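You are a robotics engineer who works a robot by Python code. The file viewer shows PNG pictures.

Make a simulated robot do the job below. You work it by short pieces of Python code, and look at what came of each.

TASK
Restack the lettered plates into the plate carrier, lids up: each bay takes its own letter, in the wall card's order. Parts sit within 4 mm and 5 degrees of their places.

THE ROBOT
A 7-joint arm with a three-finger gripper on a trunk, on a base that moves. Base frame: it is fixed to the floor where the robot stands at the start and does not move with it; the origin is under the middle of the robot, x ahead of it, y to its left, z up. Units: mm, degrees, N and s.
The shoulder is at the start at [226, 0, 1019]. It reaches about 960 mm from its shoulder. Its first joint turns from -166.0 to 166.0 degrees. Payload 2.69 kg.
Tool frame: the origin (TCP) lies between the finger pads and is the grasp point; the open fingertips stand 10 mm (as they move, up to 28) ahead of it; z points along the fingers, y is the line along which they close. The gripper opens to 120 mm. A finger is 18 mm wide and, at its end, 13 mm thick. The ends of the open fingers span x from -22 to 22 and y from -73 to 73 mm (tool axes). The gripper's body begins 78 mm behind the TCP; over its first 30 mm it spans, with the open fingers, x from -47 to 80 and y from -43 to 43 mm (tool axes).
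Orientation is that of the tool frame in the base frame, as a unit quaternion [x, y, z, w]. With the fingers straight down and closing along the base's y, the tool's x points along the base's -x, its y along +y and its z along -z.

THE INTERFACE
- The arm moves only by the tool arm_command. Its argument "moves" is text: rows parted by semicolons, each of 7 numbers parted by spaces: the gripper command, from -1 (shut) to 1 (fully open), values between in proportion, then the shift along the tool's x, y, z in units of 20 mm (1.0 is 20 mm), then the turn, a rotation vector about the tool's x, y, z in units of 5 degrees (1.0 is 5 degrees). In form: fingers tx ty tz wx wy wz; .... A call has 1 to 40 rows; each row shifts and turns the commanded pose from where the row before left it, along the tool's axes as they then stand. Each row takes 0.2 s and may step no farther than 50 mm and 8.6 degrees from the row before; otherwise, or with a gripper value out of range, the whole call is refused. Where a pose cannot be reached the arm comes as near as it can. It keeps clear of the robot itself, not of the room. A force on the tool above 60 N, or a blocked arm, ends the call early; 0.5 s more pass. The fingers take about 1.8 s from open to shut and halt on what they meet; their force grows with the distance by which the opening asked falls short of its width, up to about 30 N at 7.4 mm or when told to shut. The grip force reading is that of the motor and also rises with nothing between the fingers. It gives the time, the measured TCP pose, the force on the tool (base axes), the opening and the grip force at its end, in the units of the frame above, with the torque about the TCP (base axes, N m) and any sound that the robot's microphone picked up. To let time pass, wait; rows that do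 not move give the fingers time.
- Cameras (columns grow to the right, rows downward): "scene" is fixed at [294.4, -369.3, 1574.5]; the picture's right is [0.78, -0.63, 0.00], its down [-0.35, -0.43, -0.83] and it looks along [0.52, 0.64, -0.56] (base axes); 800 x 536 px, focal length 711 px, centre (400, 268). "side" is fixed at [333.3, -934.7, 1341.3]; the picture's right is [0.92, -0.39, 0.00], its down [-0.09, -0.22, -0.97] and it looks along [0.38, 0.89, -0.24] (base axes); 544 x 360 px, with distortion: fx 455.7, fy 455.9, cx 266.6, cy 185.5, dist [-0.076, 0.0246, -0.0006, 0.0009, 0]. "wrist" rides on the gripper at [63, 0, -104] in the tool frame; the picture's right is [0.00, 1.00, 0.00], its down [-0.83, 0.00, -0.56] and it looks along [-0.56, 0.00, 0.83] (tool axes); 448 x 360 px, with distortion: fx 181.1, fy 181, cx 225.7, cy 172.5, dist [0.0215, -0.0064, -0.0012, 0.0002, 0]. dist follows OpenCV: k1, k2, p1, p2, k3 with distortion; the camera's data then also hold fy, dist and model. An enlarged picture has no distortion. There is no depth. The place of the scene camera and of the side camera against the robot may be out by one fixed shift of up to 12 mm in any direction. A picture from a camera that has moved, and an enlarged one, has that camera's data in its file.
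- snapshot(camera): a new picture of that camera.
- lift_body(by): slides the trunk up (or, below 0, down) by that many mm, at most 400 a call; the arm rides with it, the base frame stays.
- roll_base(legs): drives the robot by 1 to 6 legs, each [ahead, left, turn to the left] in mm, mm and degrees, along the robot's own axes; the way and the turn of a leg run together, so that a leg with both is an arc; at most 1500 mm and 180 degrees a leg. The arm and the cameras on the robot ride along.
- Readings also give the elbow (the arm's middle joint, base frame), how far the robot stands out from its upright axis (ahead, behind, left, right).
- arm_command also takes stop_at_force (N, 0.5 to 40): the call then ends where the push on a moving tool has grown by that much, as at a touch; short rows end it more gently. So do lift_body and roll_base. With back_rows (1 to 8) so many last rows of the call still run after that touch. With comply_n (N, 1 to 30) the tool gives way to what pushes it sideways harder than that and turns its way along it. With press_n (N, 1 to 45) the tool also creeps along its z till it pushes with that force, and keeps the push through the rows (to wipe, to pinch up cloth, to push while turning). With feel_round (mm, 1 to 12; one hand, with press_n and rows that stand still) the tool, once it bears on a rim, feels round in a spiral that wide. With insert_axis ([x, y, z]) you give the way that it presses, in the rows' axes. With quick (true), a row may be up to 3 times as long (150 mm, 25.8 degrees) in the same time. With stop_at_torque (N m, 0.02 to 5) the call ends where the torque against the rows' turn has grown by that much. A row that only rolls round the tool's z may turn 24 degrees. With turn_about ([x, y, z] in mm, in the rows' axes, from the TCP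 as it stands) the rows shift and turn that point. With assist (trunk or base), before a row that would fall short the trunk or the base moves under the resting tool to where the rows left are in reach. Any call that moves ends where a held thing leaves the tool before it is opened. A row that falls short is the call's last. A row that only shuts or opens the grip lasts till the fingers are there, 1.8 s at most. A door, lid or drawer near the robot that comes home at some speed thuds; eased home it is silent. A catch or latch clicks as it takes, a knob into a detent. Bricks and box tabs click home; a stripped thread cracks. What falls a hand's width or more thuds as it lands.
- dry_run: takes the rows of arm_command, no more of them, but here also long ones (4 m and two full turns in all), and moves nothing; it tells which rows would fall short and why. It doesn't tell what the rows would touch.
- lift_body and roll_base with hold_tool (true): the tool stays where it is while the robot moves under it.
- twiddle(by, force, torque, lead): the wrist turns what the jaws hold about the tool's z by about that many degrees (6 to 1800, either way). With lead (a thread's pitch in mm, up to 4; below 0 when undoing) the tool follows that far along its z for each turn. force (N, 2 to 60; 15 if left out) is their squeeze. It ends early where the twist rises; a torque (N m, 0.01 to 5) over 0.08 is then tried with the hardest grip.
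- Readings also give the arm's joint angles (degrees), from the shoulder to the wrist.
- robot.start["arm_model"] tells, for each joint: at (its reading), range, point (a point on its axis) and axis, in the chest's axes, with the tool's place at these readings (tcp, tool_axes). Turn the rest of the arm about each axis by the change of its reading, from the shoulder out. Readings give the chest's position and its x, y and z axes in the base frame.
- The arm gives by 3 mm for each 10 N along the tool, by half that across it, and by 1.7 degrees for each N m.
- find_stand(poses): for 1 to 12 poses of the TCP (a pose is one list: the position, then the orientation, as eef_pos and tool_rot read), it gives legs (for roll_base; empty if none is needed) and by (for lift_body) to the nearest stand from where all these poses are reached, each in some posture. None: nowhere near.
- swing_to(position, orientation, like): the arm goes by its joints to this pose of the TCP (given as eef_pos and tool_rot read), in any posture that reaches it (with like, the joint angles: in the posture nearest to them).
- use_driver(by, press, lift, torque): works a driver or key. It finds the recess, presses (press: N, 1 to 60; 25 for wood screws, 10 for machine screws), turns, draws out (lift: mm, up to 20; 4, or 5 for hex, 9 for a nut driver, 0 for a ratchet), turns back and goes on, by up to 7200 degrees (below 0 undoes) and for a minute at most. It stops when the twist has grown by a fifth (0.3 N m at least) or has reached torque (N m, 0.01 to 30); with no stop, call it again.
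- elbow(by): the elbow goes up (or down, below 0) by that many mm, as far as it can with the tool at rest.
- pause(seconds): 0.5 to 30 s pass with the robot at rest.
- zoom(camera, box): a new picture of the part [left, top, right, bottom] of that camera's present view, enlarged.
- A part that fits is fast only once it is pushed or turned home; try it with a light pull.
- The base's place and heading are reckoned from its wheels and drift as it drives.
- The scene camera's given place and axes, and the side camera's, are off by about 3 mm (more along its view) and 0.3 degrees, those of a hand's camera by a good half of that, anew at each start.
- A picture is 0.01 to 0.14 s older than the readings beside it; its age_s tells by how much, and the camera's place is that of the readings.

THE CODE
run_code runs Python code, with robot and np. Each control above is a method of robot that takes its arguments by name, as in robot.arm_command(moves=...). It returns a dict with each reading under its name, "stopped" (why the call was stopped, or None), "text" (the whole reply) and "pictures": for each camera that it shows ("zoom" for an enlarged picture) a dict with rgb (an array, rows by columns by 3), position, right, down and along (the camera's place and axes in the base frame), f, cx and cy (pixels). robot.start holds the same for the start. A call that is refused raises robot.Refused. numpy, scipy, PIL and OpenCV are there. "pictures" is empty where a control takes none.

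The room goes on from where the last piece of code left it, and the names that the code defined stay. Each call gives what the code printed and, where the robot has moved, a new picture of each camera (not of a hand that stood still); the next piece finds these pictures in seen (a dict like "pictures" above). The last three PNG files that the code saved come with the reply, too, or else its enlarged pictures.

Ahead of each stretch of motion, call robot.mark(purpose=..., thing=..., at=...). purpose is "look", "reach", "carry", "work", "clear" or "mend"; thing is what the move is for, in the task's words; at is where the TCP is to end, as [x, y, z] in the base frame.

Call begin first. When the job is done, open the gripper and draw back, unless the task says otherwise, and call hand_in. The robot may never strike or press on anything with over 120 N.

Request:
begin()

```text
The code runs in /workdir/runs/start0.
clock: 0.0
eef_pos: [401.9, 262.0, 999.5]
tool_rot: [0.0, 1.0, 0.0, 0.001]
wrist_force: [-0.8, -0.2, 0.7]
ft_torque: [0.0, 0.0, 0.0]
gripper_width: 120.2
finger_force: 0.1
joint angles: [-119.2, 97.3, 55.1, 127.3, -118.7, -112.0, -16.1]
elbow: [79.1, 321.9, 1083.8]
trunk travel left (down, up): [-596.0, 18.0]
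robot x, y, heading: [-3.0, 0.6, -0.0]
stands out: [448.0, 306.0, 394.0, 306.0]
chest position: [126.9, -1.0, 1018.0]
chest axes: [[1.0, 0.0, 0.0], [0.0, 1.0, 0.0], [0.0, 0.0, 1.0]]
at 0 s; pictures: scene, wrist, side
```

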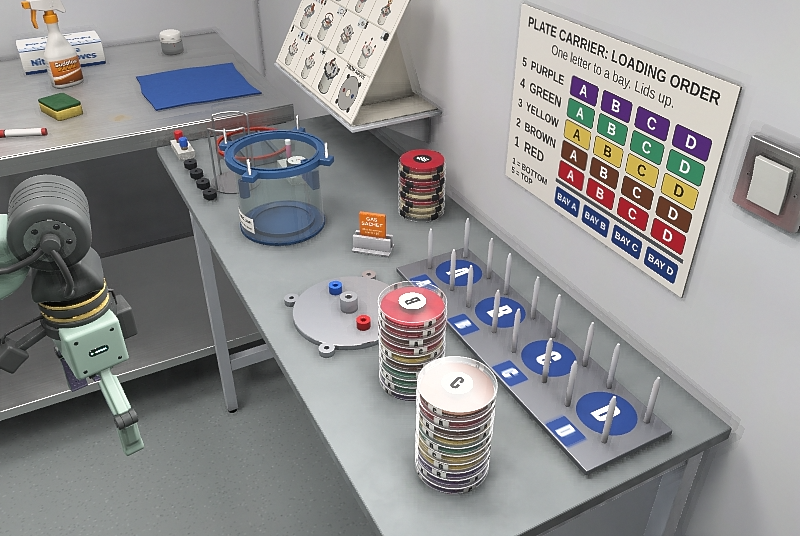

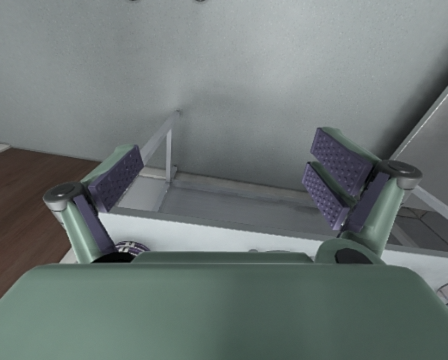

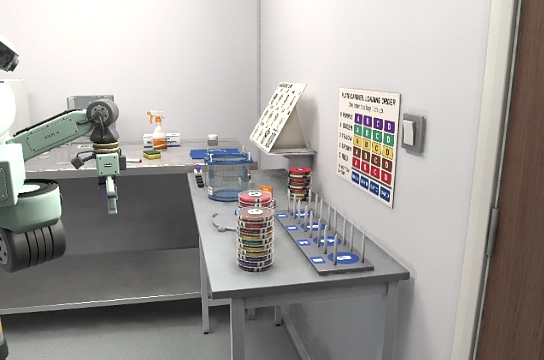

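```python
print(robot.start.keys())
for k,v in robot.start.items():
    if k not in('pictures','text'): print(k,v)
for c,p in robot.start['pictures'].items():
    print(c,{k:v for k,v in p.items() if k!='rgb'})
z1=robot.zoom(camera='scene',box=[490,0,760,300])
z2=robot.zoom(camera='scene',box=[350,270,490,410])
z3=robot.zoom(camera='scene',box=[385,350,530,500])
print({k:v for k,v in z3['pictures']['zoom'].items() if k!='rgb'}, z3['pictures']['zoom']['rgb'].shape)
```

```text
dict_keys(['stopped', 'text', 'clock', 'eef_pos', 'tool_rot', 'wrist_force', 'ft_torque', 'gripper_width', 'finger_force', 'joint angles', 'elbow', 'trunk travel left (down, up)', 'robot x, y, heading', 'stands out', 'chest position', 'chest axes', 'pictures', 'arm_model'])
stopped None
clock 0.0
eef_pos [401.9, 262.0, 999.5]
tool_rot [0.0, 1.0, 0.0, 0.001]
wrist_force [-0.8, -0.2, 0.7]
ft_torque [0.0, 0.0, 0.0]
gripper_width 120.2
finger_force 0.1
joint angles [-119.2, 97.3, 55.1, 127.3, -118.7, -112.0, -16.1]
elbow [79.1, 321.9, 1083.8]
trunk travel left (down, up) [-596.0, 18.0]
robot x, y, heading [-3.0, 0.6, -0.0]
stands out [448.0, 306.0, 394.0, 306.0]
chest position [126.9, -1.0, 1018.0]
chest axes [[1.0, 0.0, 0.0], [0.0, 1.0, 0.0], [0.0, 0.0, 1.0]]
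arm_model {'at': [-119.19, 97.26, 55.08, 127.32, -118.67, -112.04, -16.11], 'range': [[-164.0, 164.0], [-66.0, 124.0], [-147.0, 147.0], [2.0, 147.0], [-164.0, 164.0], [-115.0, 115.0], [-172.0, 172.0]], 'point': [[100.0, 0.0, 100.0], [100.0, 0.0, 0.0], [47.8, 93.5, 13.6], [-47.7, 323.7, 65.5], [57.4, 325.5, 124.4], [275.5, 262.5, 216.2], [275.5, 262.5, 146.2]], 'axis': [[0.0, 0.0, -1.0], [0.873, 0.4877, 0.0], [-0.4838, 0.866, 0.1263], [0.4492, 0.3696, -0.8134], [0.8906, -0.2572, 0.375], [-0.2775, -0.9607, 0.0], [-0.0002, 0.0, -1.0]], 'slides': [False, False, False, False, False, False, False], 'tcp': [275.4, 262.6, -19.2], 'tool_axes': [[-1.0, 0.0, 0.0002], [0.0, 1.0, 0.0], [-0.0002, 0.0, -1.0]]}
scene {'position': array([ 294.4, -369.3, 1574.5]), 'right': array([ 0.7762, -0.6305,  0.    ]), 'down': array([-0.3531, -0.4347, -0.8285]), 'along': array([ 0.5223,  0.643 , -0.5601]), 'f': 711.2, 'cx': 400.0, 'cy': 268.0, 'age_s': 0.049}
wrist {'position': array([ 338.1,  261.3, 1102.3]), 'right': array([-4.9e-03,  1.0e+00, -7.0e-04]), 'down': array([0.8314, 0.0044, 0.5557]), 'along': array([ 0.5556,  0.0022, -0.8314]), 'f': 181.1, 'cx': 225.7, 'cy': 172.5, 'fy': 181.0, 'dist': array([ 0.0215, -0.0064, -0.0012,  0.0002,  0.    ]), 'model': 'radial', 'age_s': 0.049}
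side {'position': array([ 333.3, -934.7, 1341.3]), 'right': array([ 0.9207, -0.3903,  0.    ]), 'down': array([-0.0943, -0.2225, -0.9704]), 'along': array([ 0.3787,  0.8934, -0.2416]), 'f': 455.7, 'cx': 266.6, 'cy': 185.5, 'fy': 455.9, 'dist': array([-0.076 ,  0.0246, -0.0006,  0.0009,  0.    ]), 'model': 'radial', 'age_s': 0.032}
{'position': array([ 294.4, -369.3, 1574.5]), 'right': array([ 0.7762, -0.6305,  0.    ]), 'down': array([-0.3531, -0.4347, -0.8285]), 'along': array([ 0.5223,  0.643 , -0.5601]), 'f': 2541.3, 'cx': 194.5, 'cy': -293.0, 'age_s': 0.049} (536, 800, 3)
at 0 s; pictures: 002_zoom.png, 003_zoom.png, 004_zoom.png
```

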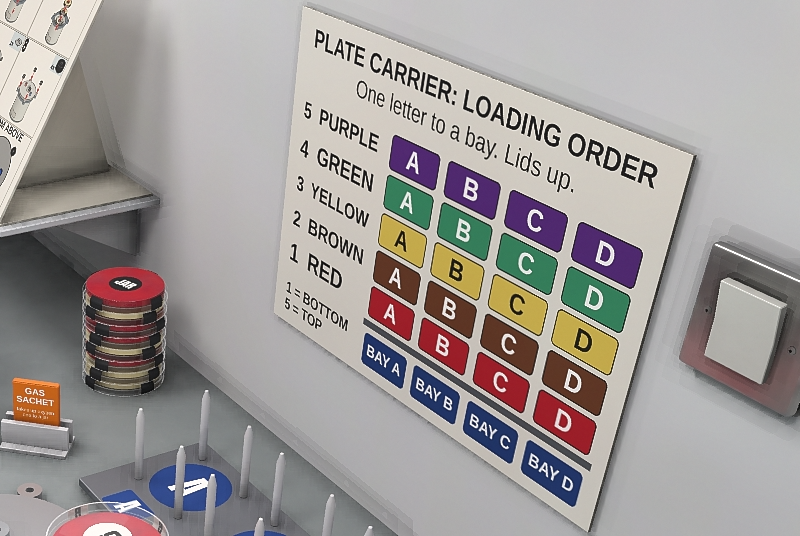

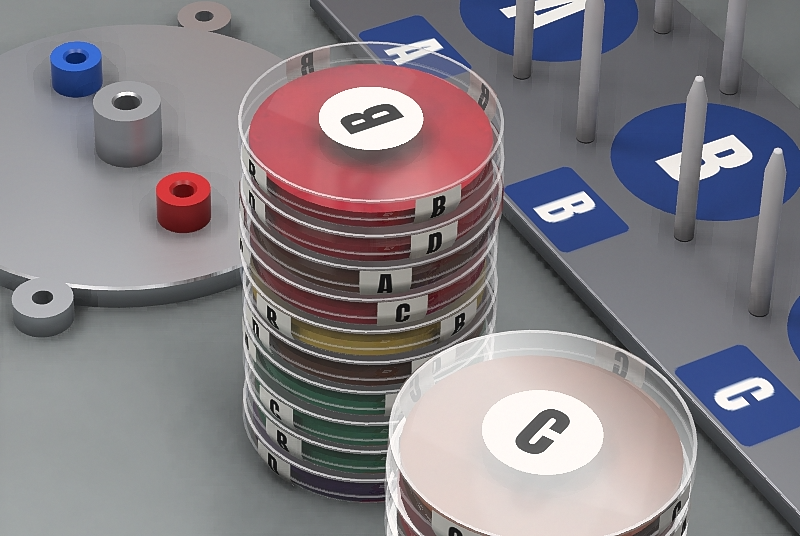

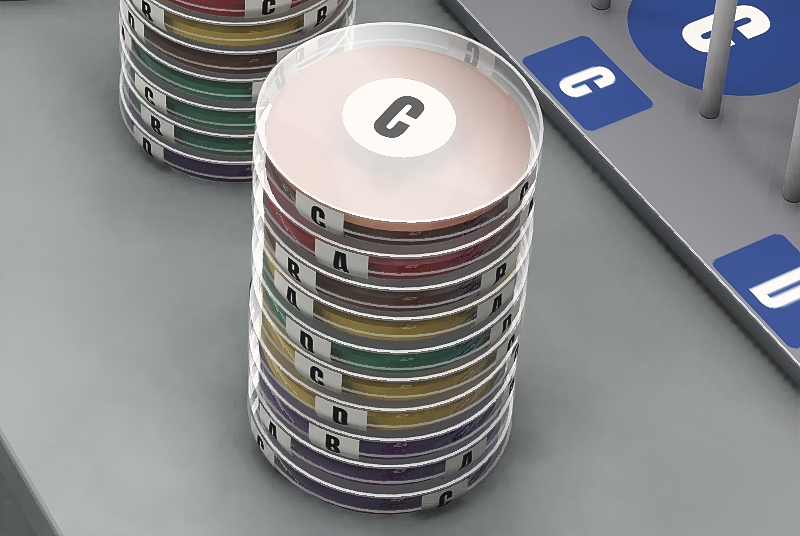

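```python
za=robot.zoom(camera='scene',box=[365,320,465,410])
zb=robot.zoom(camera='side',box=[215,185,305,245])
zc=robot.zoom(camera='side',box=[210,215,300,275])
```

```text
at 0 s; pictures: 005_zoom.png, 006_zoom.png, 007_zoom.png
```

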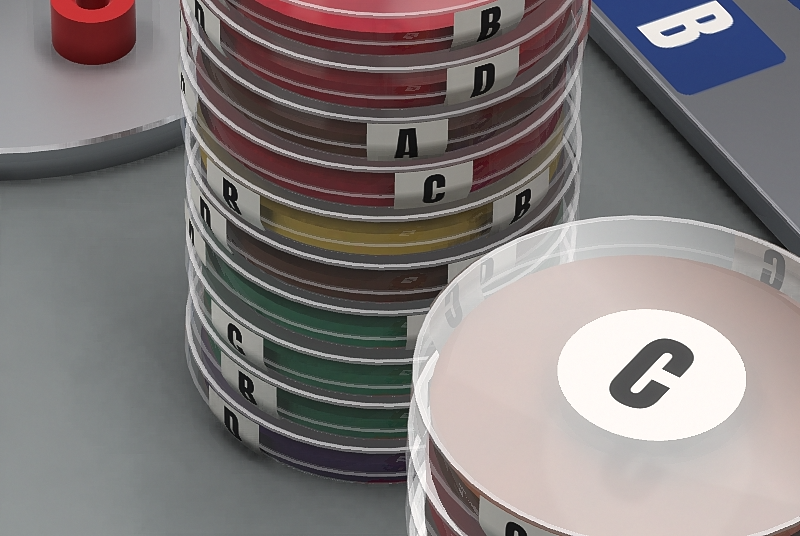

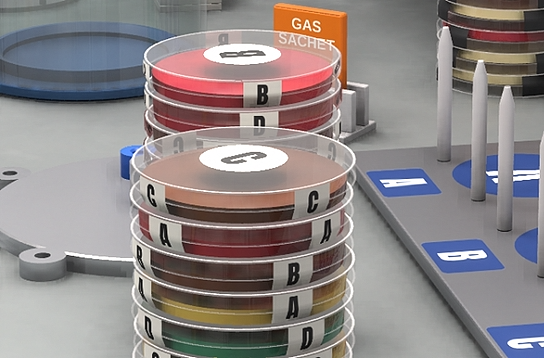

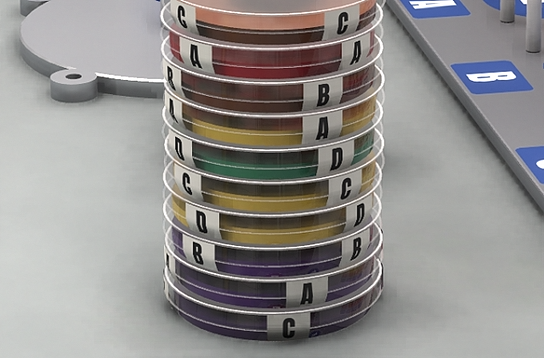

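```python
from PIL import Image
import cv2
def Z(cam,box,name=None):
    p=robot.zoom(camera=cam,box=box)['pictures']['zoom']
    if name: Image.fromarray(p['rgb']).save(name)
    return p
c1=Z('scene',[385,205,565,345],'c1.png')
c2=Z('scene',[500,310,690,480],'c2.png')
c3=Z('side',[265,180,385,280],'c3.png')
```

```text
at 0 s; pictures: c1.png, c2.png, c3.png
```

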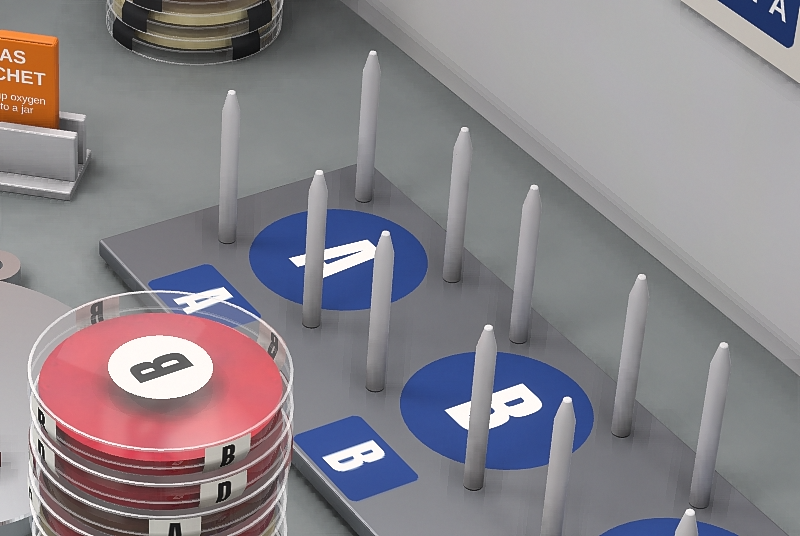

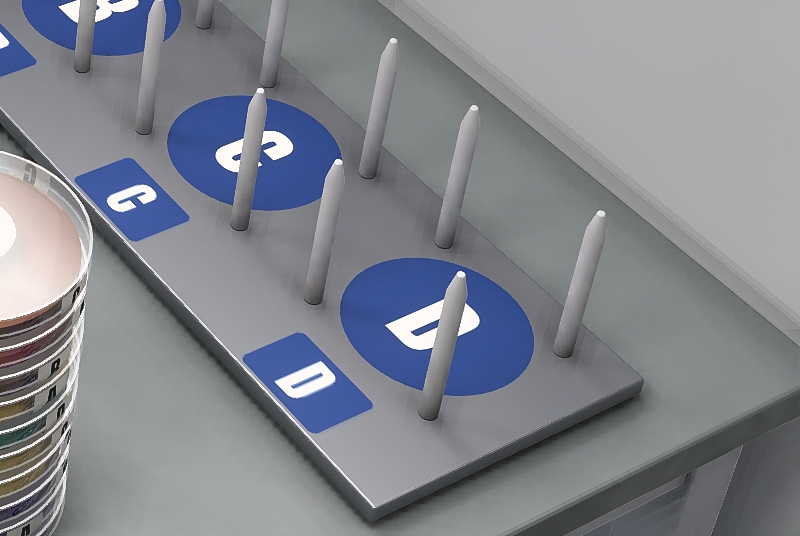

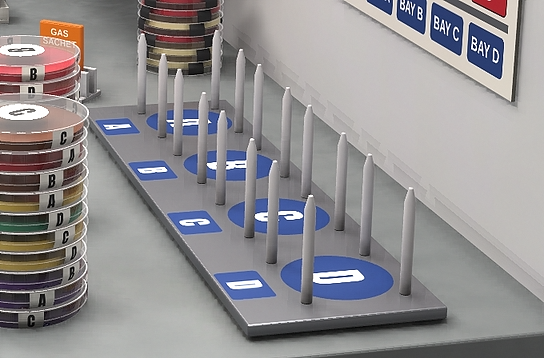

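```python
def ray(p,u,v):
    if 'dist' in p and p.get('dist') is not None:
        K=np.array([[p['f'],0,p['cx']],[0,p.get('fy',p['f']),p['cy']],[0,0,1]])
        x,y=cv2.undistortPoints(np.array([[[u,v]]],float),K,np.array(p['dist'],float))[0,0]
    else:
        x=(u-p['cx'])/p['f']; y=(v-p['cy'])/p['f']
    d=np.array(p['along'])+x*np.array(p['right'])+y*np.array(p['down'])
    return np.array(p['position'],float),d/np.linalg.norm(d)
def proj(p,X):
    X=np.atleast_2d(X)-np.array(p['position'])
    c=np.stack([X@p['right'],X@p['down'],X@p['along']],1)
    x=c[:,0]/c[:,2]; y=c[:,1]/c[:,2]
    if 'dist' in p and p.get('dist') is not None:
        k1,k2,p1,p2,k3=p['dist']; r2=x*x+y*y; s=1+k1*r2+k2*r2**2+k3*r2**3
        x,y=x*s+2*p1*x*y+p2*(r2+2*x*x), y*s+p1*(r2+2*y*y)+2*p2*x*y
    return np.stack([p['f']*x+p['cx'],p.get('fy',p['f'])*y+p['cy']],1)
def tri(obs):
    A=np.zeros((3,3));b=np.zeros(3);rs=[]
    for p,u,v in obs:
        o,d=ray(p,u,v);M=np.eye(3)-np.outer(d,d);A+=M;b+=M@o;rs.append((M,o))
    X=np.linalg.solve(A,b)
    return X,[round(float(np.linalg.norm(M@(X-o))),1) for M,o in rs]
def onz(p,u,v,z):
    o,d=ray(p,u,v);return o+d*(z-o[2])/d[2]
np.set_printoptions(precision=1,suppress=True,linewidth=150)
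tips={'A_f1':((c1,232,91),(c3,142,33)),'A_b1':((c1,373,52),(c3,217,30)),
'A_f2':((c1,319,171),(c3,163,54)),'A_b2':((c1,464,128),(c3,241,49)),
'B_f1':((c1,386,232),(c3,179,69)),'B_b1':((c1,534,186),(c3,259,64)),
'B_f2':((c1,488,326),(c3,203,92)),'B_b2':((c1,641,275),(c3,287,87)),
'C_f1':((c1,567,398),(c3,223,110)),'C_b1':((c1,723,343),(c3,309,105)),
'C_f2':((c2,260,89),(c3,252,139)),'C_b2':((c2,393,39),(c3,343,132)),
'D_f1':((c2,338,160),(c3,275,161)),'D_b1':((c2,474,106),(c3,369,154)),
'D_f2':((c2,461,272),(c3,311,195)),'D_b2':((c2,601,211),(c3,411,187))}
T={}
for k,o in tips.items():
    T[k],e=tri(o);print(k,T[k],e)
print('corner',tri([(c2,374,509),(c3,249,325)]),tri([(c2,643,380),(c3,447,308)]))
print('Dc',tri([(c2,437,326),(c3,337,277)]))
print('S2 top',tri([(z3['pictures']['zoom'],399,117),(zb['pictures']['zoom'],243,158)]))
print('S1 top',tri([(z2['pictures']['zoom'],371,118),(zb['pictures']['zoom'],243,54)]))
```

```text
A_f1 [976.9 390.2 962.8] [1.4, 1.4]
A_b1 [1049.6  377.6  961.5] [1.5, 1.5]
A_f2 [964.2 320.4 961.2] [1.4, 1.4]
A_b2 [1035.3  305.9  961.8] [1.1, 1.1]
B_f1 [954.2 269.5 961.4] [1.2, 1.2]
B_b1 [1025.1  255.2  961.9] [1.1, 1.1]
B_f2 [939.5 197.7 961.9] [0.9, 0.9]
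B_b2 [1010.9  183.9  961.8] [1.0, 1.0]
C_f1 [930.7 147.9 961.3] [0.5, 0.5]
C_b1 [1001.7  134.1  961.2] [0.9, 0.9]
C_f2 [917.   76.8 960.6] [0.6, 0.6]
C_b2 [987.4  62.  961.6] [0.6, 0.6]
D_f1 [907.6  26.8 960.2] [0.5, 0.5]
D_b1 [977.9  12.1 960.9] [0.7, 0.7]
D_f2 [893.5 -45.1 960.4] [0.2, 0.2]
D_b2 [964.4 -59.4 960.9] [0.3, 0.3]
corner (array([837.8, -62.5, 882.1]), [0.3, 0.3]) (array([977.6, -89.5, 881.2]), [0.0, 0.0])
Dc (array([934.9, -17.8, 883.1]), [0.0, 0.0])
S2 top (array([ 722.4,   54.3, 1011.5]), [0.2, 0.2])
S1 top (array([ 782.5,  206. , 1011.8]), [0.4, 0.4])
at 0 s; pictures: none, as the robot has not moved
```

```python
s2a=Z('scene',[400,345,520,435]); s2b=Z('scene',[400,415,520,505]); s2c=Z('side',[225,200,285,280]); s1a=Z('scene',[360,270,480,360])
def up(p,name,s=2,box=None):
    im=Image.fromarray(p['rgb'])
    if box: im=im.crop(box)
    im.resize((im.width*s,im.height*s),Image.LANCZOS).save(name)
up(s2a,'a.png');up(s2b,'b.png');up(s2c,'c.png',3)
print(s2c['f'],s2a['f'])
```

```text
2031.5 4235.6
at 0 s; pictures: a.png, b.png, c.png
```

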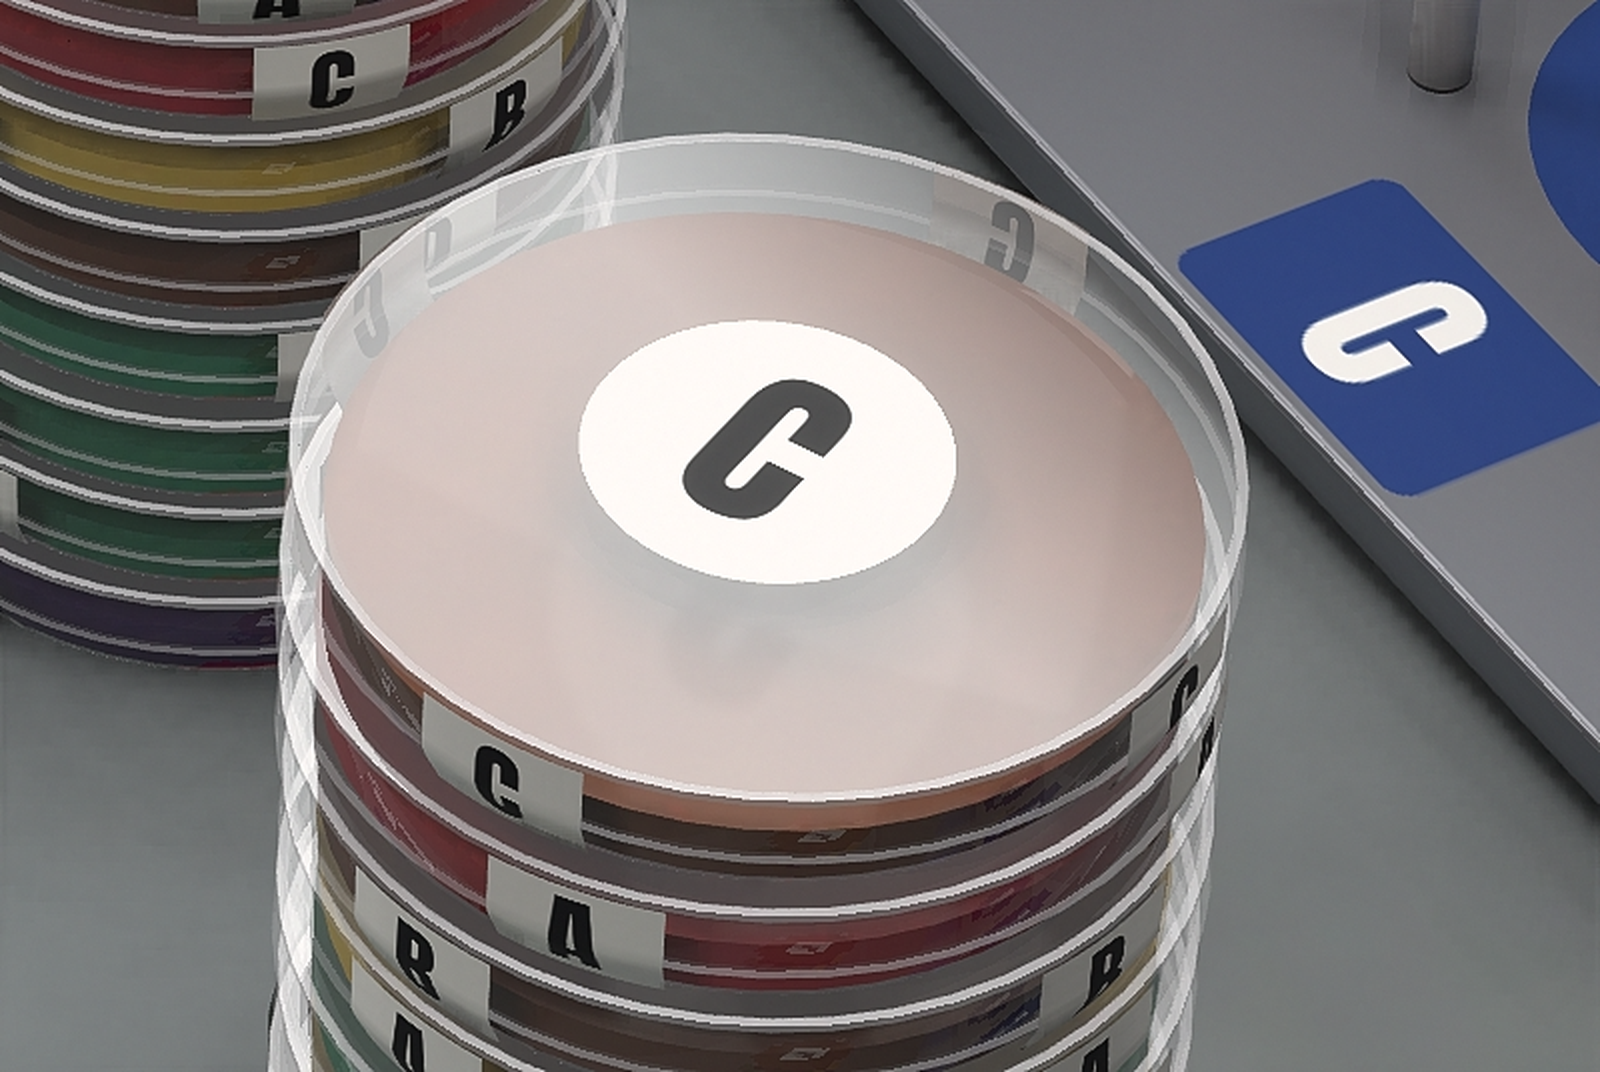

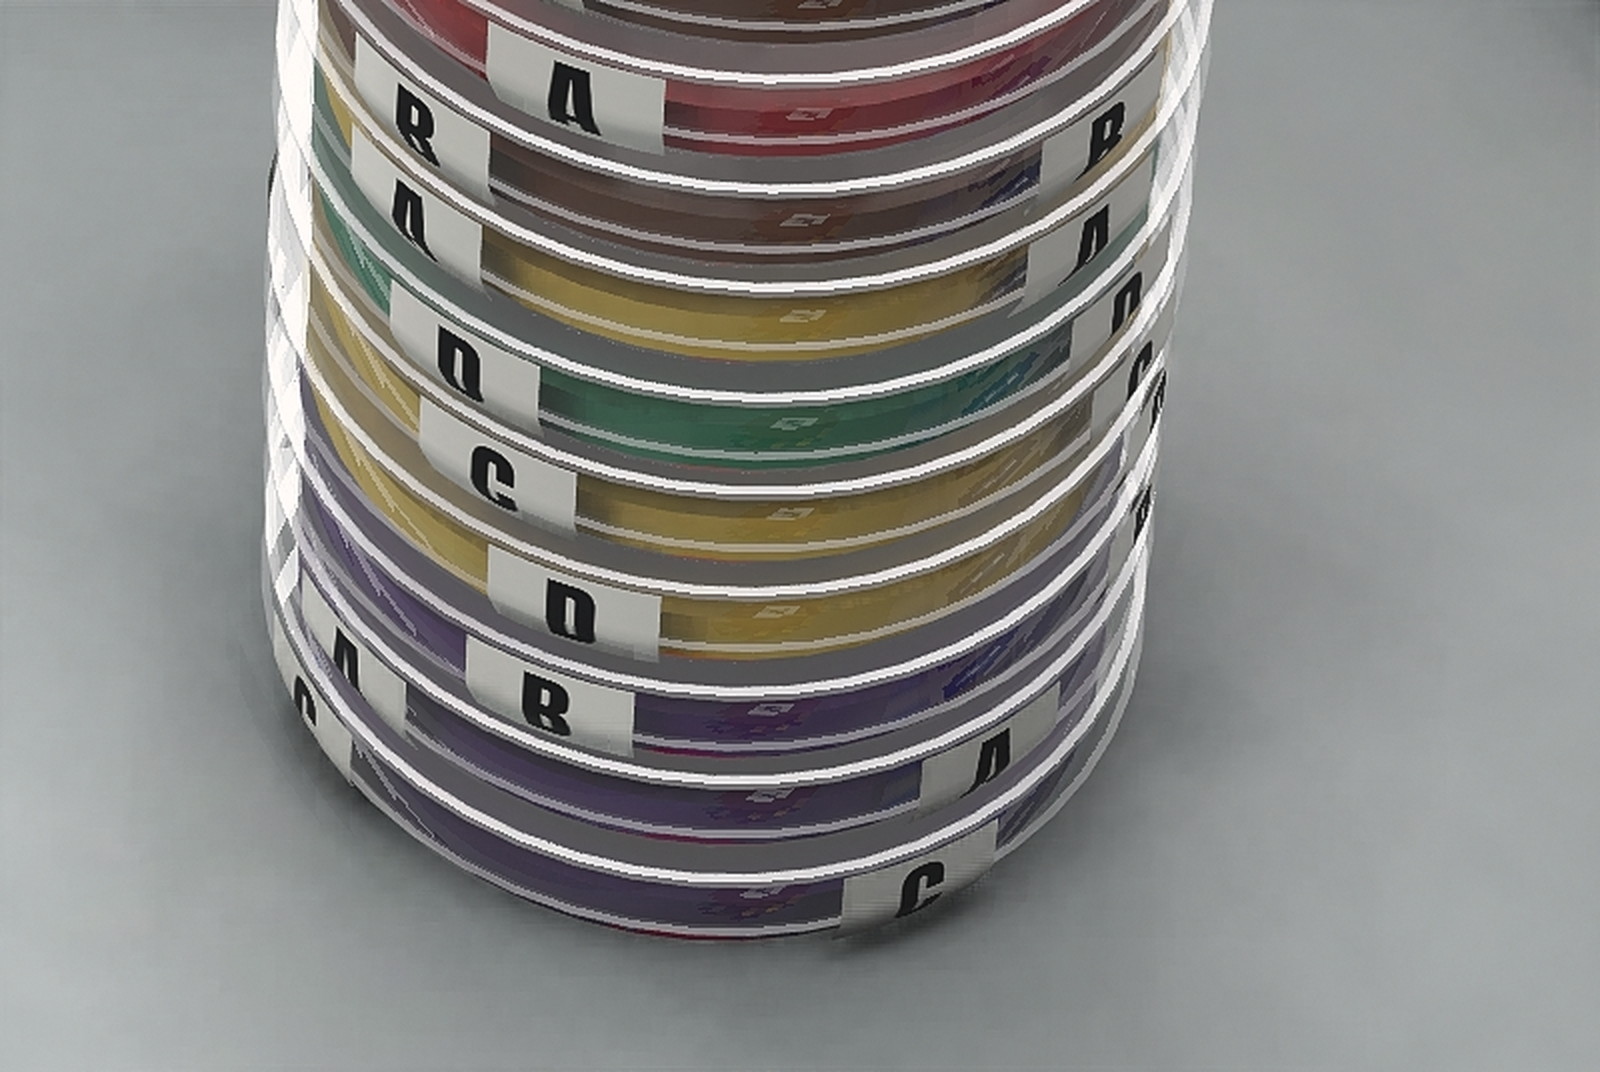

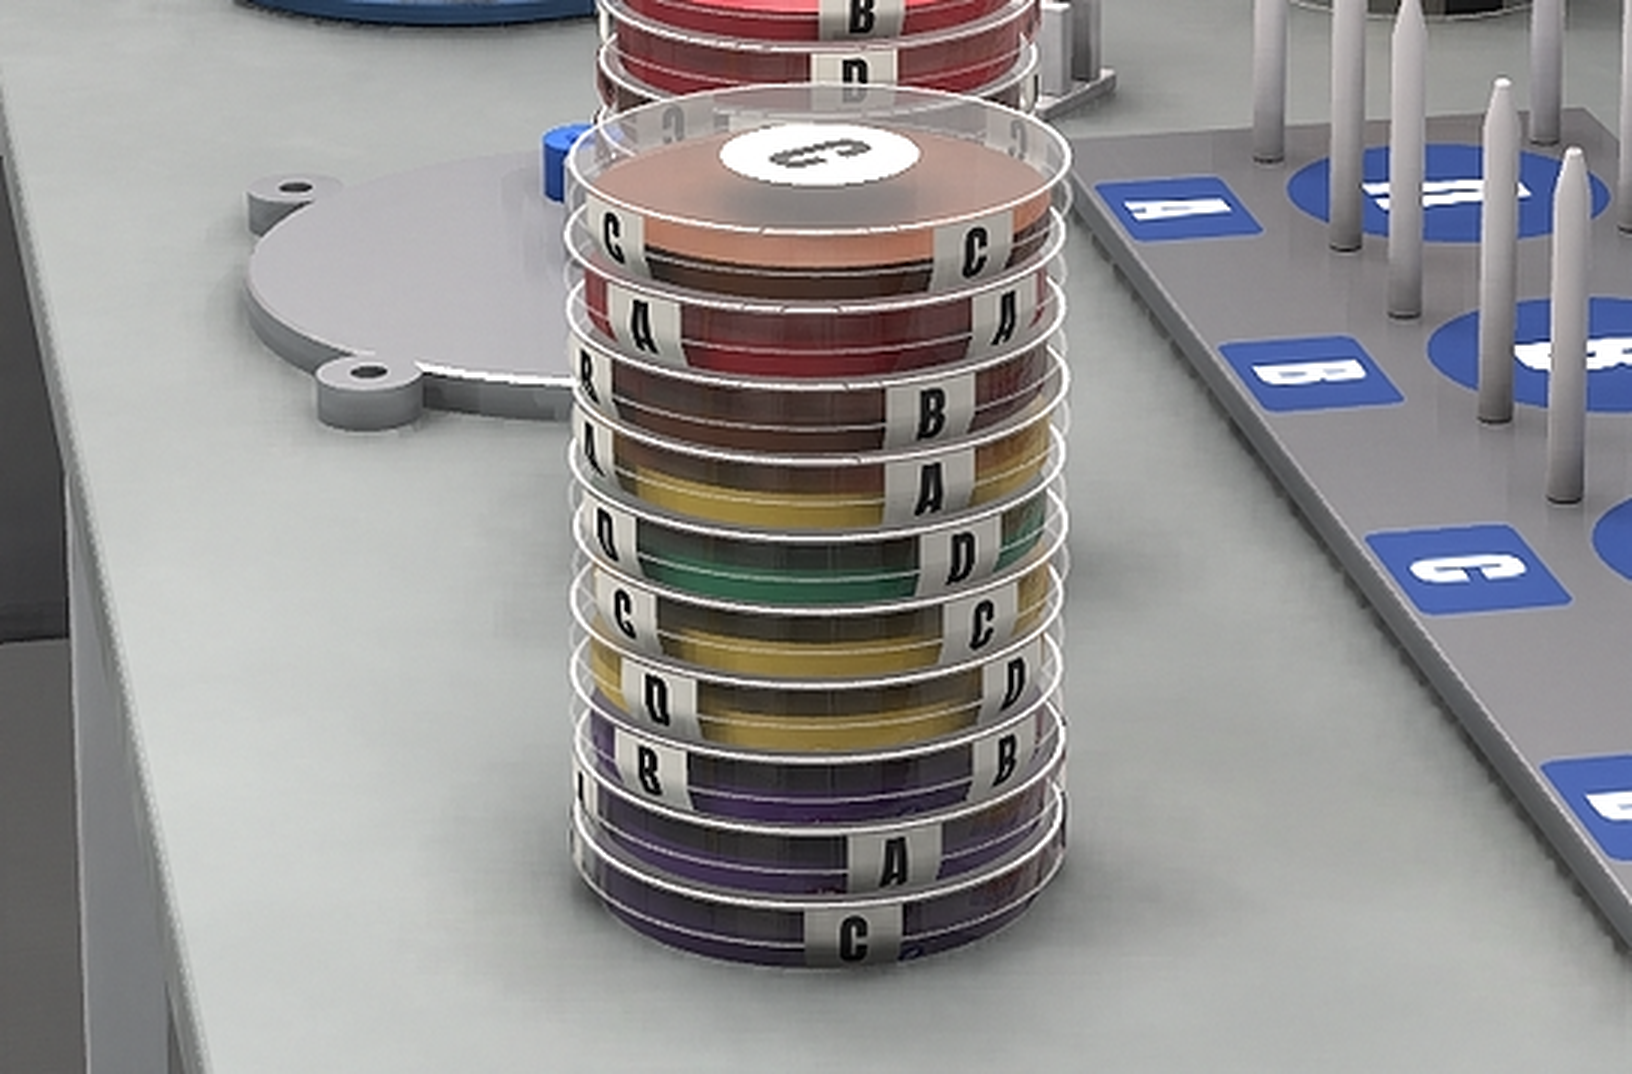

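```python
from scipy.optimize import least_squares
def fitcirc(p,pts,z):
    P=np.array([onz(p,u,v,z)[:2] for u,v in pts])
    r=least_squares(lambda q:np.hypot(*(P-q[:2]).T)-q[2],[*P.mean(0),45]);return r.x,np.abs(r.fun).max()
h=lambda L,s:[((u+.5)/s-.5,(v+.5)/s-.5) for u,v in L]
print(fitcirc(s2a,h([(730,133),(289,440),(1248,480),(800,802),(423,694),(1128,710),(1090,240),(440,200)],2),1011.5))
print(fitcirc(s2c,h([(565,160),(1072,158),(820,84),(820,234)],3),1011.5))
# rim heights from the front of each rim (side cam)
def front_z(p,u,v,c,R):
    o,d=ray(p,u,v);a=d[:2]@d[:2];b=2*d[:2]@(o[:2]-c);cc=(o[:2]-c)@(o[:2]-c)-R*R
    t=(-b-np.sqrt(b*b-4*a*cc))/2/a;return (o+t*d)[2]
c=np.array([722.4,54.3])
zs=[front_z(s2c,u,v,c,45) for u,v in h([(820,y) for y in (233,310,386,461,537,612,687,760,833,905,967)],3)]
print(np.array(zs),np.diff(zs))
zs=[front_z(s2b,u,v,c,45) for u,v in h([(780,y) for y in (78,188,289,398,491,594,692,781,879,940)],2)]
print(np.array(zs),np.diff(zs))
# table corner
t1=Z('scene',[680,390,760,460]);t2=Z('side',[370,245,430,295])
up(t1,'a.png',1);up(t2,'b.png',1)
g1=Z('scene',[60,330,200,470]);g2=Z('side',[80,160,145,225])
```

```text
(array([722.1,  54.4,  46.2]), np.float64(0.7623468038814636))
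(array([721.6,  53.4,  46. ]), np.float64(0.11652672534074782))
[1011.   996.8  982.8  968.8  954.5  940.3  926.1  912.1  898.   884.1  872. ] [-14.2 -14.1 -14.  -14.3 -14.2 -14.3 -14.  -14.1 -14.  -12.1]
[996.3 981.8 968.2 953.2 940.2 925.4 911.1 897.9 883.  873.6] [-14.5 -13.6 -15.  -13.  -14.7 -14.3 -13.2 -14.9  -9.4]
at 0 s; pictures: a.png, b.png
```

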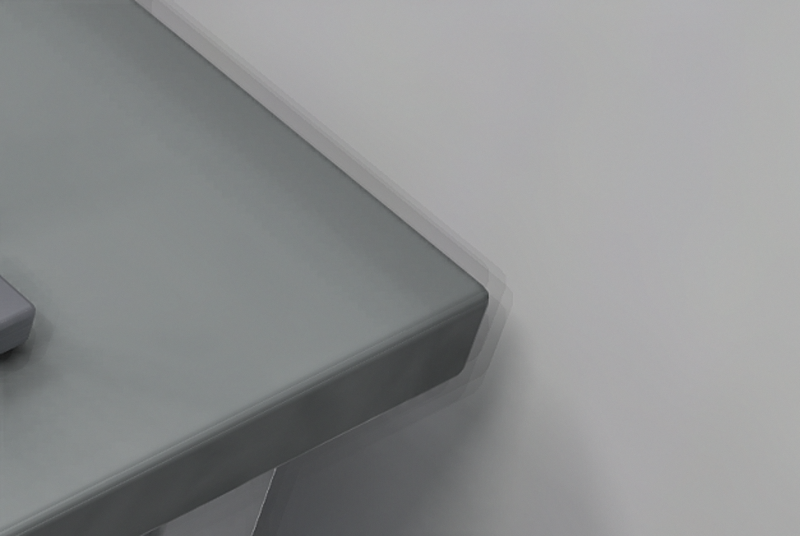

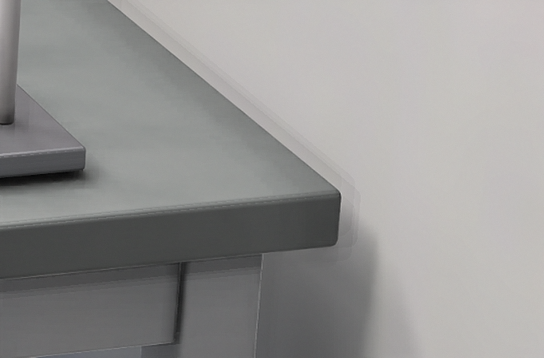

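```python
print(tri([(t1,487,292),(t2,340,193)]))
g1=Z('scene',[70,365,170,465]);g2=Z('side',[85,170,140,220]);g3=Z('scene',[0,290,150,400])
up(g1,'a.png',2);up(g2,'b.png',2);up(g3,'c.png',1)
tcp=np.array(robot.start['eef_pos'])
for p in (g1,g2):
    print(proj(p,[tcp,tcp+[0,-60,-10],tcp+[0,-73,-10],tcp+[0,60,-10]])*2)
```

```text
(array([1053.9, -131.9,  869.2]), [0.3, 0.3])
[[ 742.9  554.8]
 [ 992.5  973.6]
 [1045.  1054.3]
 [ 557.8  305.9]]
[[536.4 544.4]
 [570.  691.2]
 [576.6 712.8]
 [514.4 510.6]]
at 0 s; pictures: a.png, b.png, c.png
```

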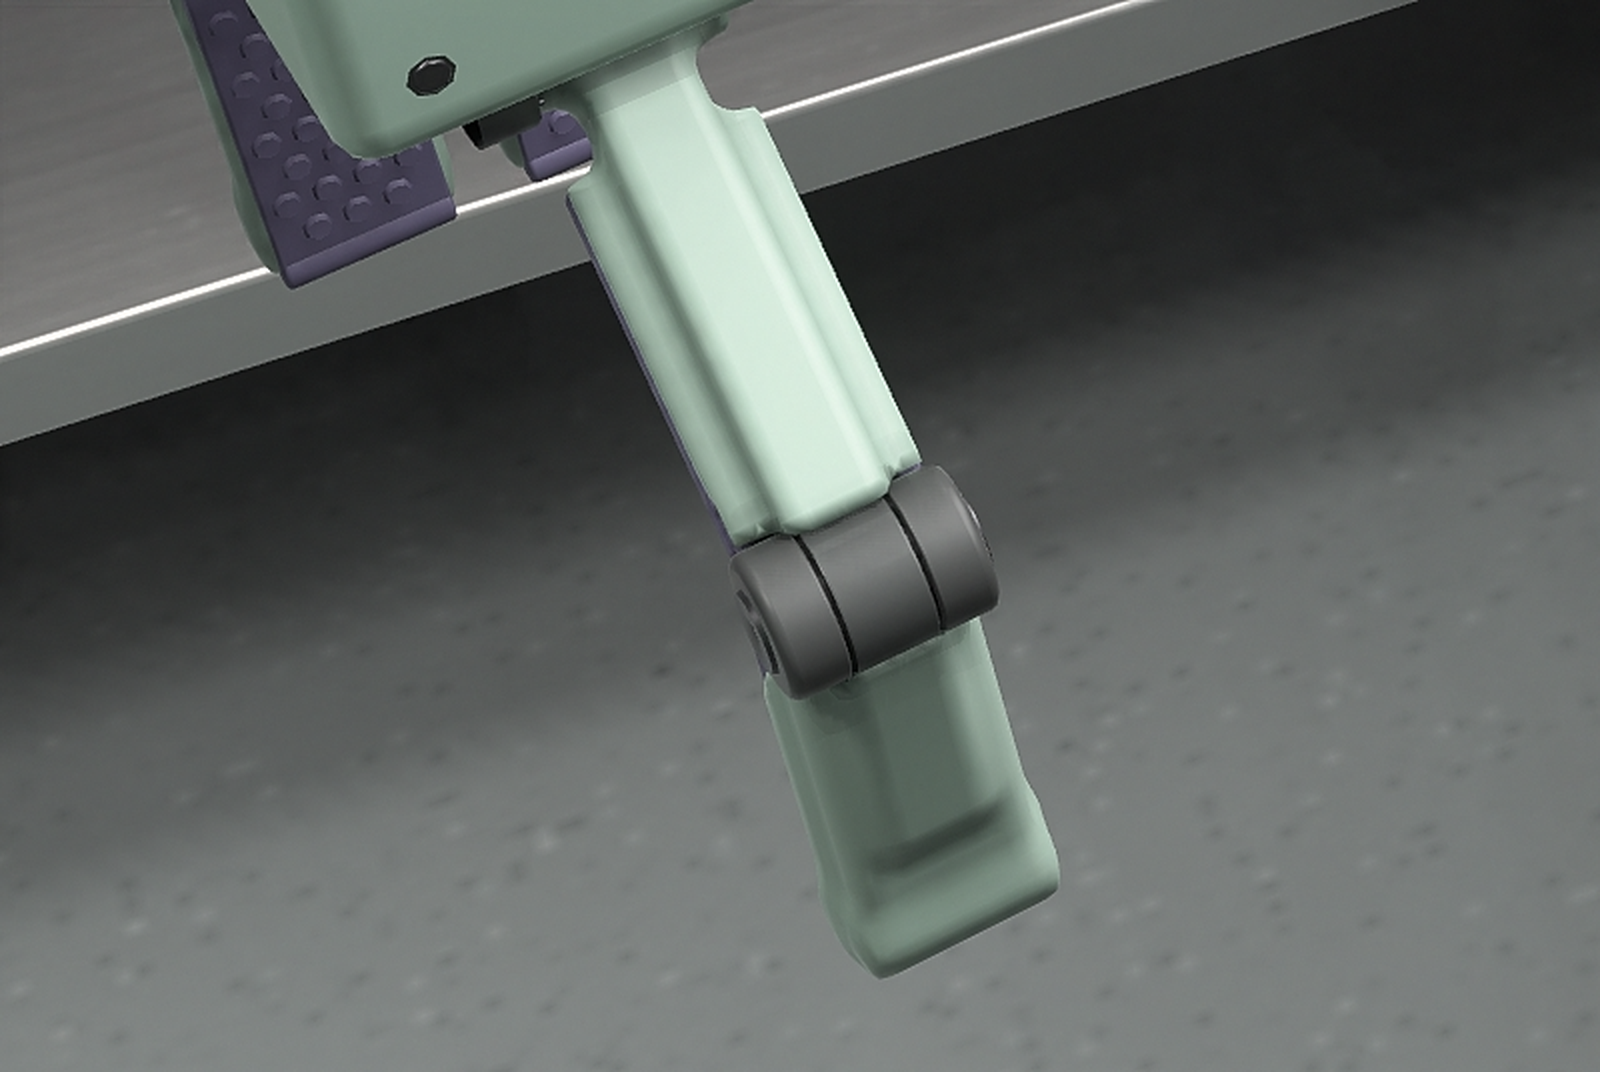

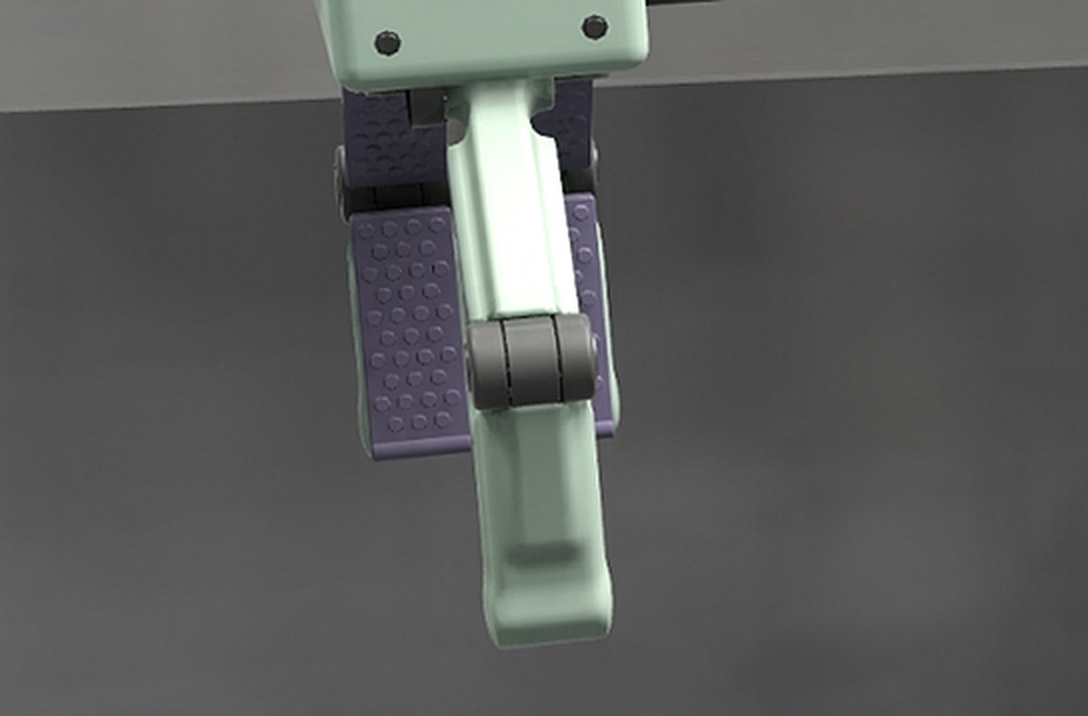

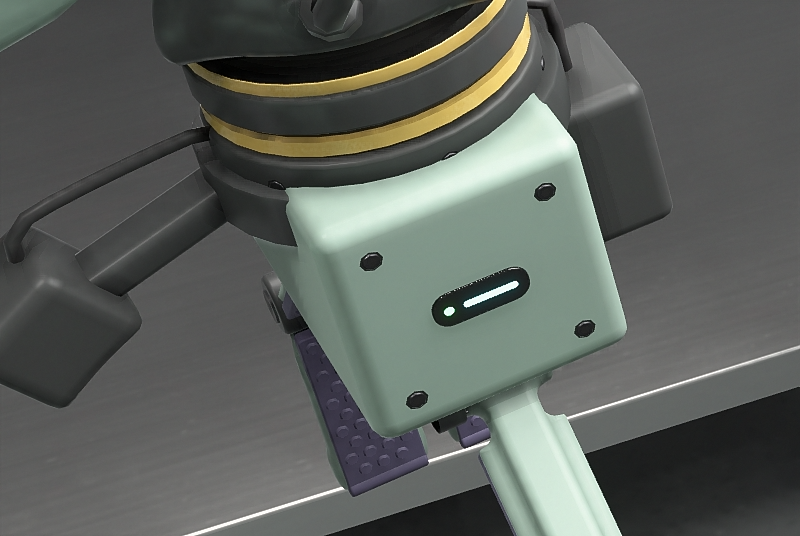

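```python
def t2x(a,b):
    (u,v),(u2,v2)=h([a,b],2);X,e=tri([(g1,u,v),(g2,u2,v2)]);return X-tcp,e
print('far pad outer corner (exp -22,60,-10)',t2x((293,288),(375,461)))
print('near tip L (exp -9,-70,-10)',t2x((880,977),(499,647)))
print('near tip R (exp 9,-70,-10)',t2x((1058,888),(610,633)))
print('screw',t2x((431,75),(387,42)))
print('knuckle l',t2x((757,632),(466,365)))
print('dot', t2x((317,227),(396,424)), t2x((357,209),(419,422)), t2x((397,192),(443,420)))
gs=tri([(g3,416,400),(g2,193.2,20.8)]);gs2=tri([(g3,584,329),(g2,297,13.5)]);print(gs[0]-tcp,gs2[0]-tcp,gs[1],gs2[1])
w=robot.snapshot(camera='wrist')['pictures']['wrist']
wz=Z('wrist',[290,110,430,250]);wz2=Z('wrist',[30,120,170,260])
up(wz,'a.png',2);up(wz2,'b.png',2)
```

```text
far pad outer corner (exp -22,60,-10) (array([-23.5,  67.8,   0.7]), [0.4, 0.4])
near tip L (exp -9,-70,-10) (array([-11. , -64.3,   1. ]), [0.3, 0.3])
near tip R (exp 9,-70,-10) (array([  7. , -64.7,   1.3]), [0.0, 0.0])
screw (array([-19.3, -36.7, 103. ]), [0.1, 0.1])
knuckle l (array([-12.7, -68.2,  52.6]), [0.2, 0.2])
dot (array([-19.3,  67.1,   7.7]), [0.3, 0.3]) (array([-15.1,  67.3,   7.6]), [0.4, 0.4]) (array([-10.8,  67.4,   7.5]), [0.3, 0.3])
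[-19.4 -36.8 103. ] [ 14.8 -36.5 102.7] [0.0, 0.0] [0.1, 0.1]
at 0 s; pictures: a.png, b.png
```

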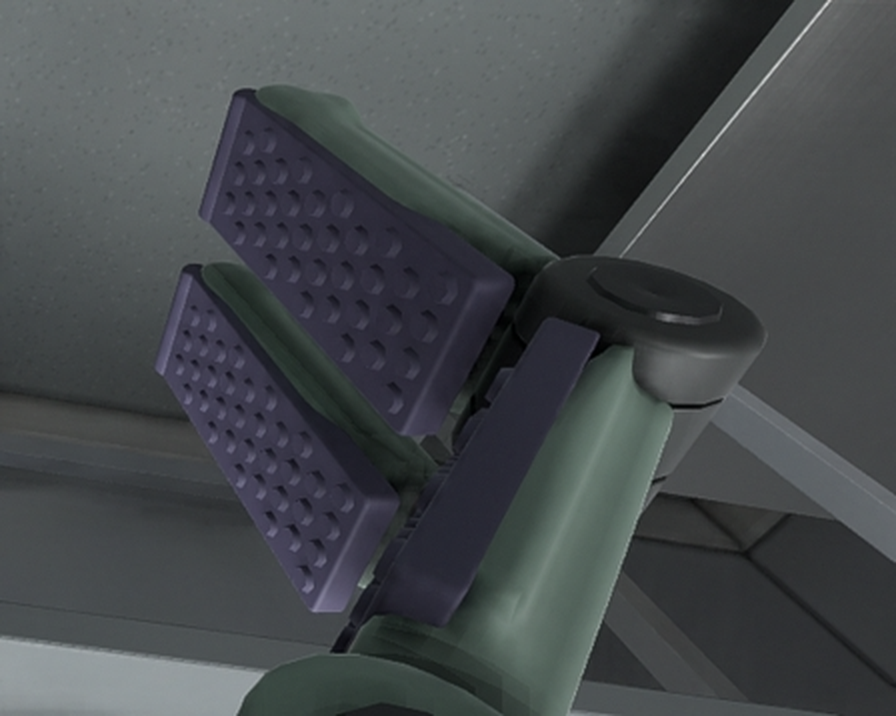

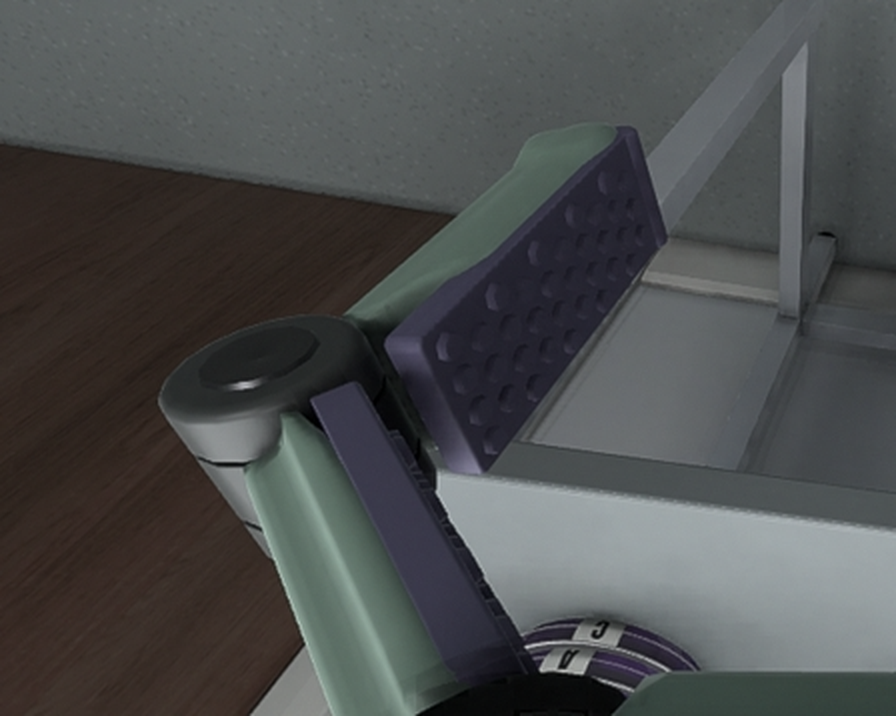

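```python
sc=robot.start['pictures']['scene']
big=Z('scene',[230,170,770,536])
xs=np.arange(1150,500,-0.7);ys=np.arange(650,-200,-0.7)
G=np.array(np.meshgrid(xs,ys,indexing='ij')).reshape(2,-1).T
uv=proj(big,np.c_[G,np.full(len(G),870)]).reshape(len(xs),len(ys),2).astype('float32')
im=cv2.remap(big['rgb'],uv[...,0],uv[...,1],cv2.INTER_LINEAR).copy()
for x in range(500,1150,100):
    r=int((1150-x)/.7);cv2.line(im,(0,r),(im.shape[1],r),(255,255,0),1);cv2.putText(im,str(x),(2,r-2),0,.5,(255,255,0))
for y in range(-200,650,100):
    r=int((650-y)/.7);cv2.line(im,(r,0),(r,im.shape[0]),(255,255,0),1);cv2.putText(im,str(y),(r+2,14),0,.5,(255,255,0))
for c in [(722,54),(782.5,206)]:
    cv2.circle(im,(int((650-c[1])/.7),int((1150-c[0])/.7)),int(46/.7),(255,0,255),1)
Image.fromarray(im).save('a.png')
from scipy.spatial.transform import Rotation as Rot
R0=Rot.from_quat(robot.start['tool_rot'])
def ony(p,u,v,y,pose):
    o,d=ray(p,u,v);P,R=pose;o=R.inv().apply(o-P);d=R.inv().apply(d);return o+d*(y-o[1])/d[1]
for p,uvs,y in((wz,[(238,92),(200,217),(184,267),(157,373)],60.1),(wz2,[(636,129),(666,240)],-60.1)):
    for u,v in h(uvs,2): print(ony(p,u,v,y,(tcp,R0)))
P=np.array([T[k] for k in T]);
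names=list(T)
def model(q):
    x,y,a,pitch,s=q;u=np.array([np.cos(a),np.sin(a)]);v=np.array([-u[1],u[0]]);out=[]
    for k in names:
        i='DCBA'.index(k[0]);out.append(np.array([x,y])+v*(pitch*i+(s if k[3]=='1' else -s))+u*(s if k[2]=='b' else -s))
    return np.array(out)
r=least_squares(lambda q:(model(q)-P[:,:2]).ravel(),[935,-17,-.2,123,36]);print(r.x,np.degrees(r.x[2]),np.abs(r.fun).max());carq=r.x
```

```text
[21.8 60.1 13.4]
[ 3.6 60.1 13.7]
[-4.7 60.1 14.1]
[-23.1  60.1  12.9]
[ 10.5 -60.1   9.9]
[ -6.5 -60.1   9.4]
[935.6 -16.4  -0.2 123.9  36.3] -10.968724125300247 0.7376781041198797
at 0 s; pictures: a.png
```

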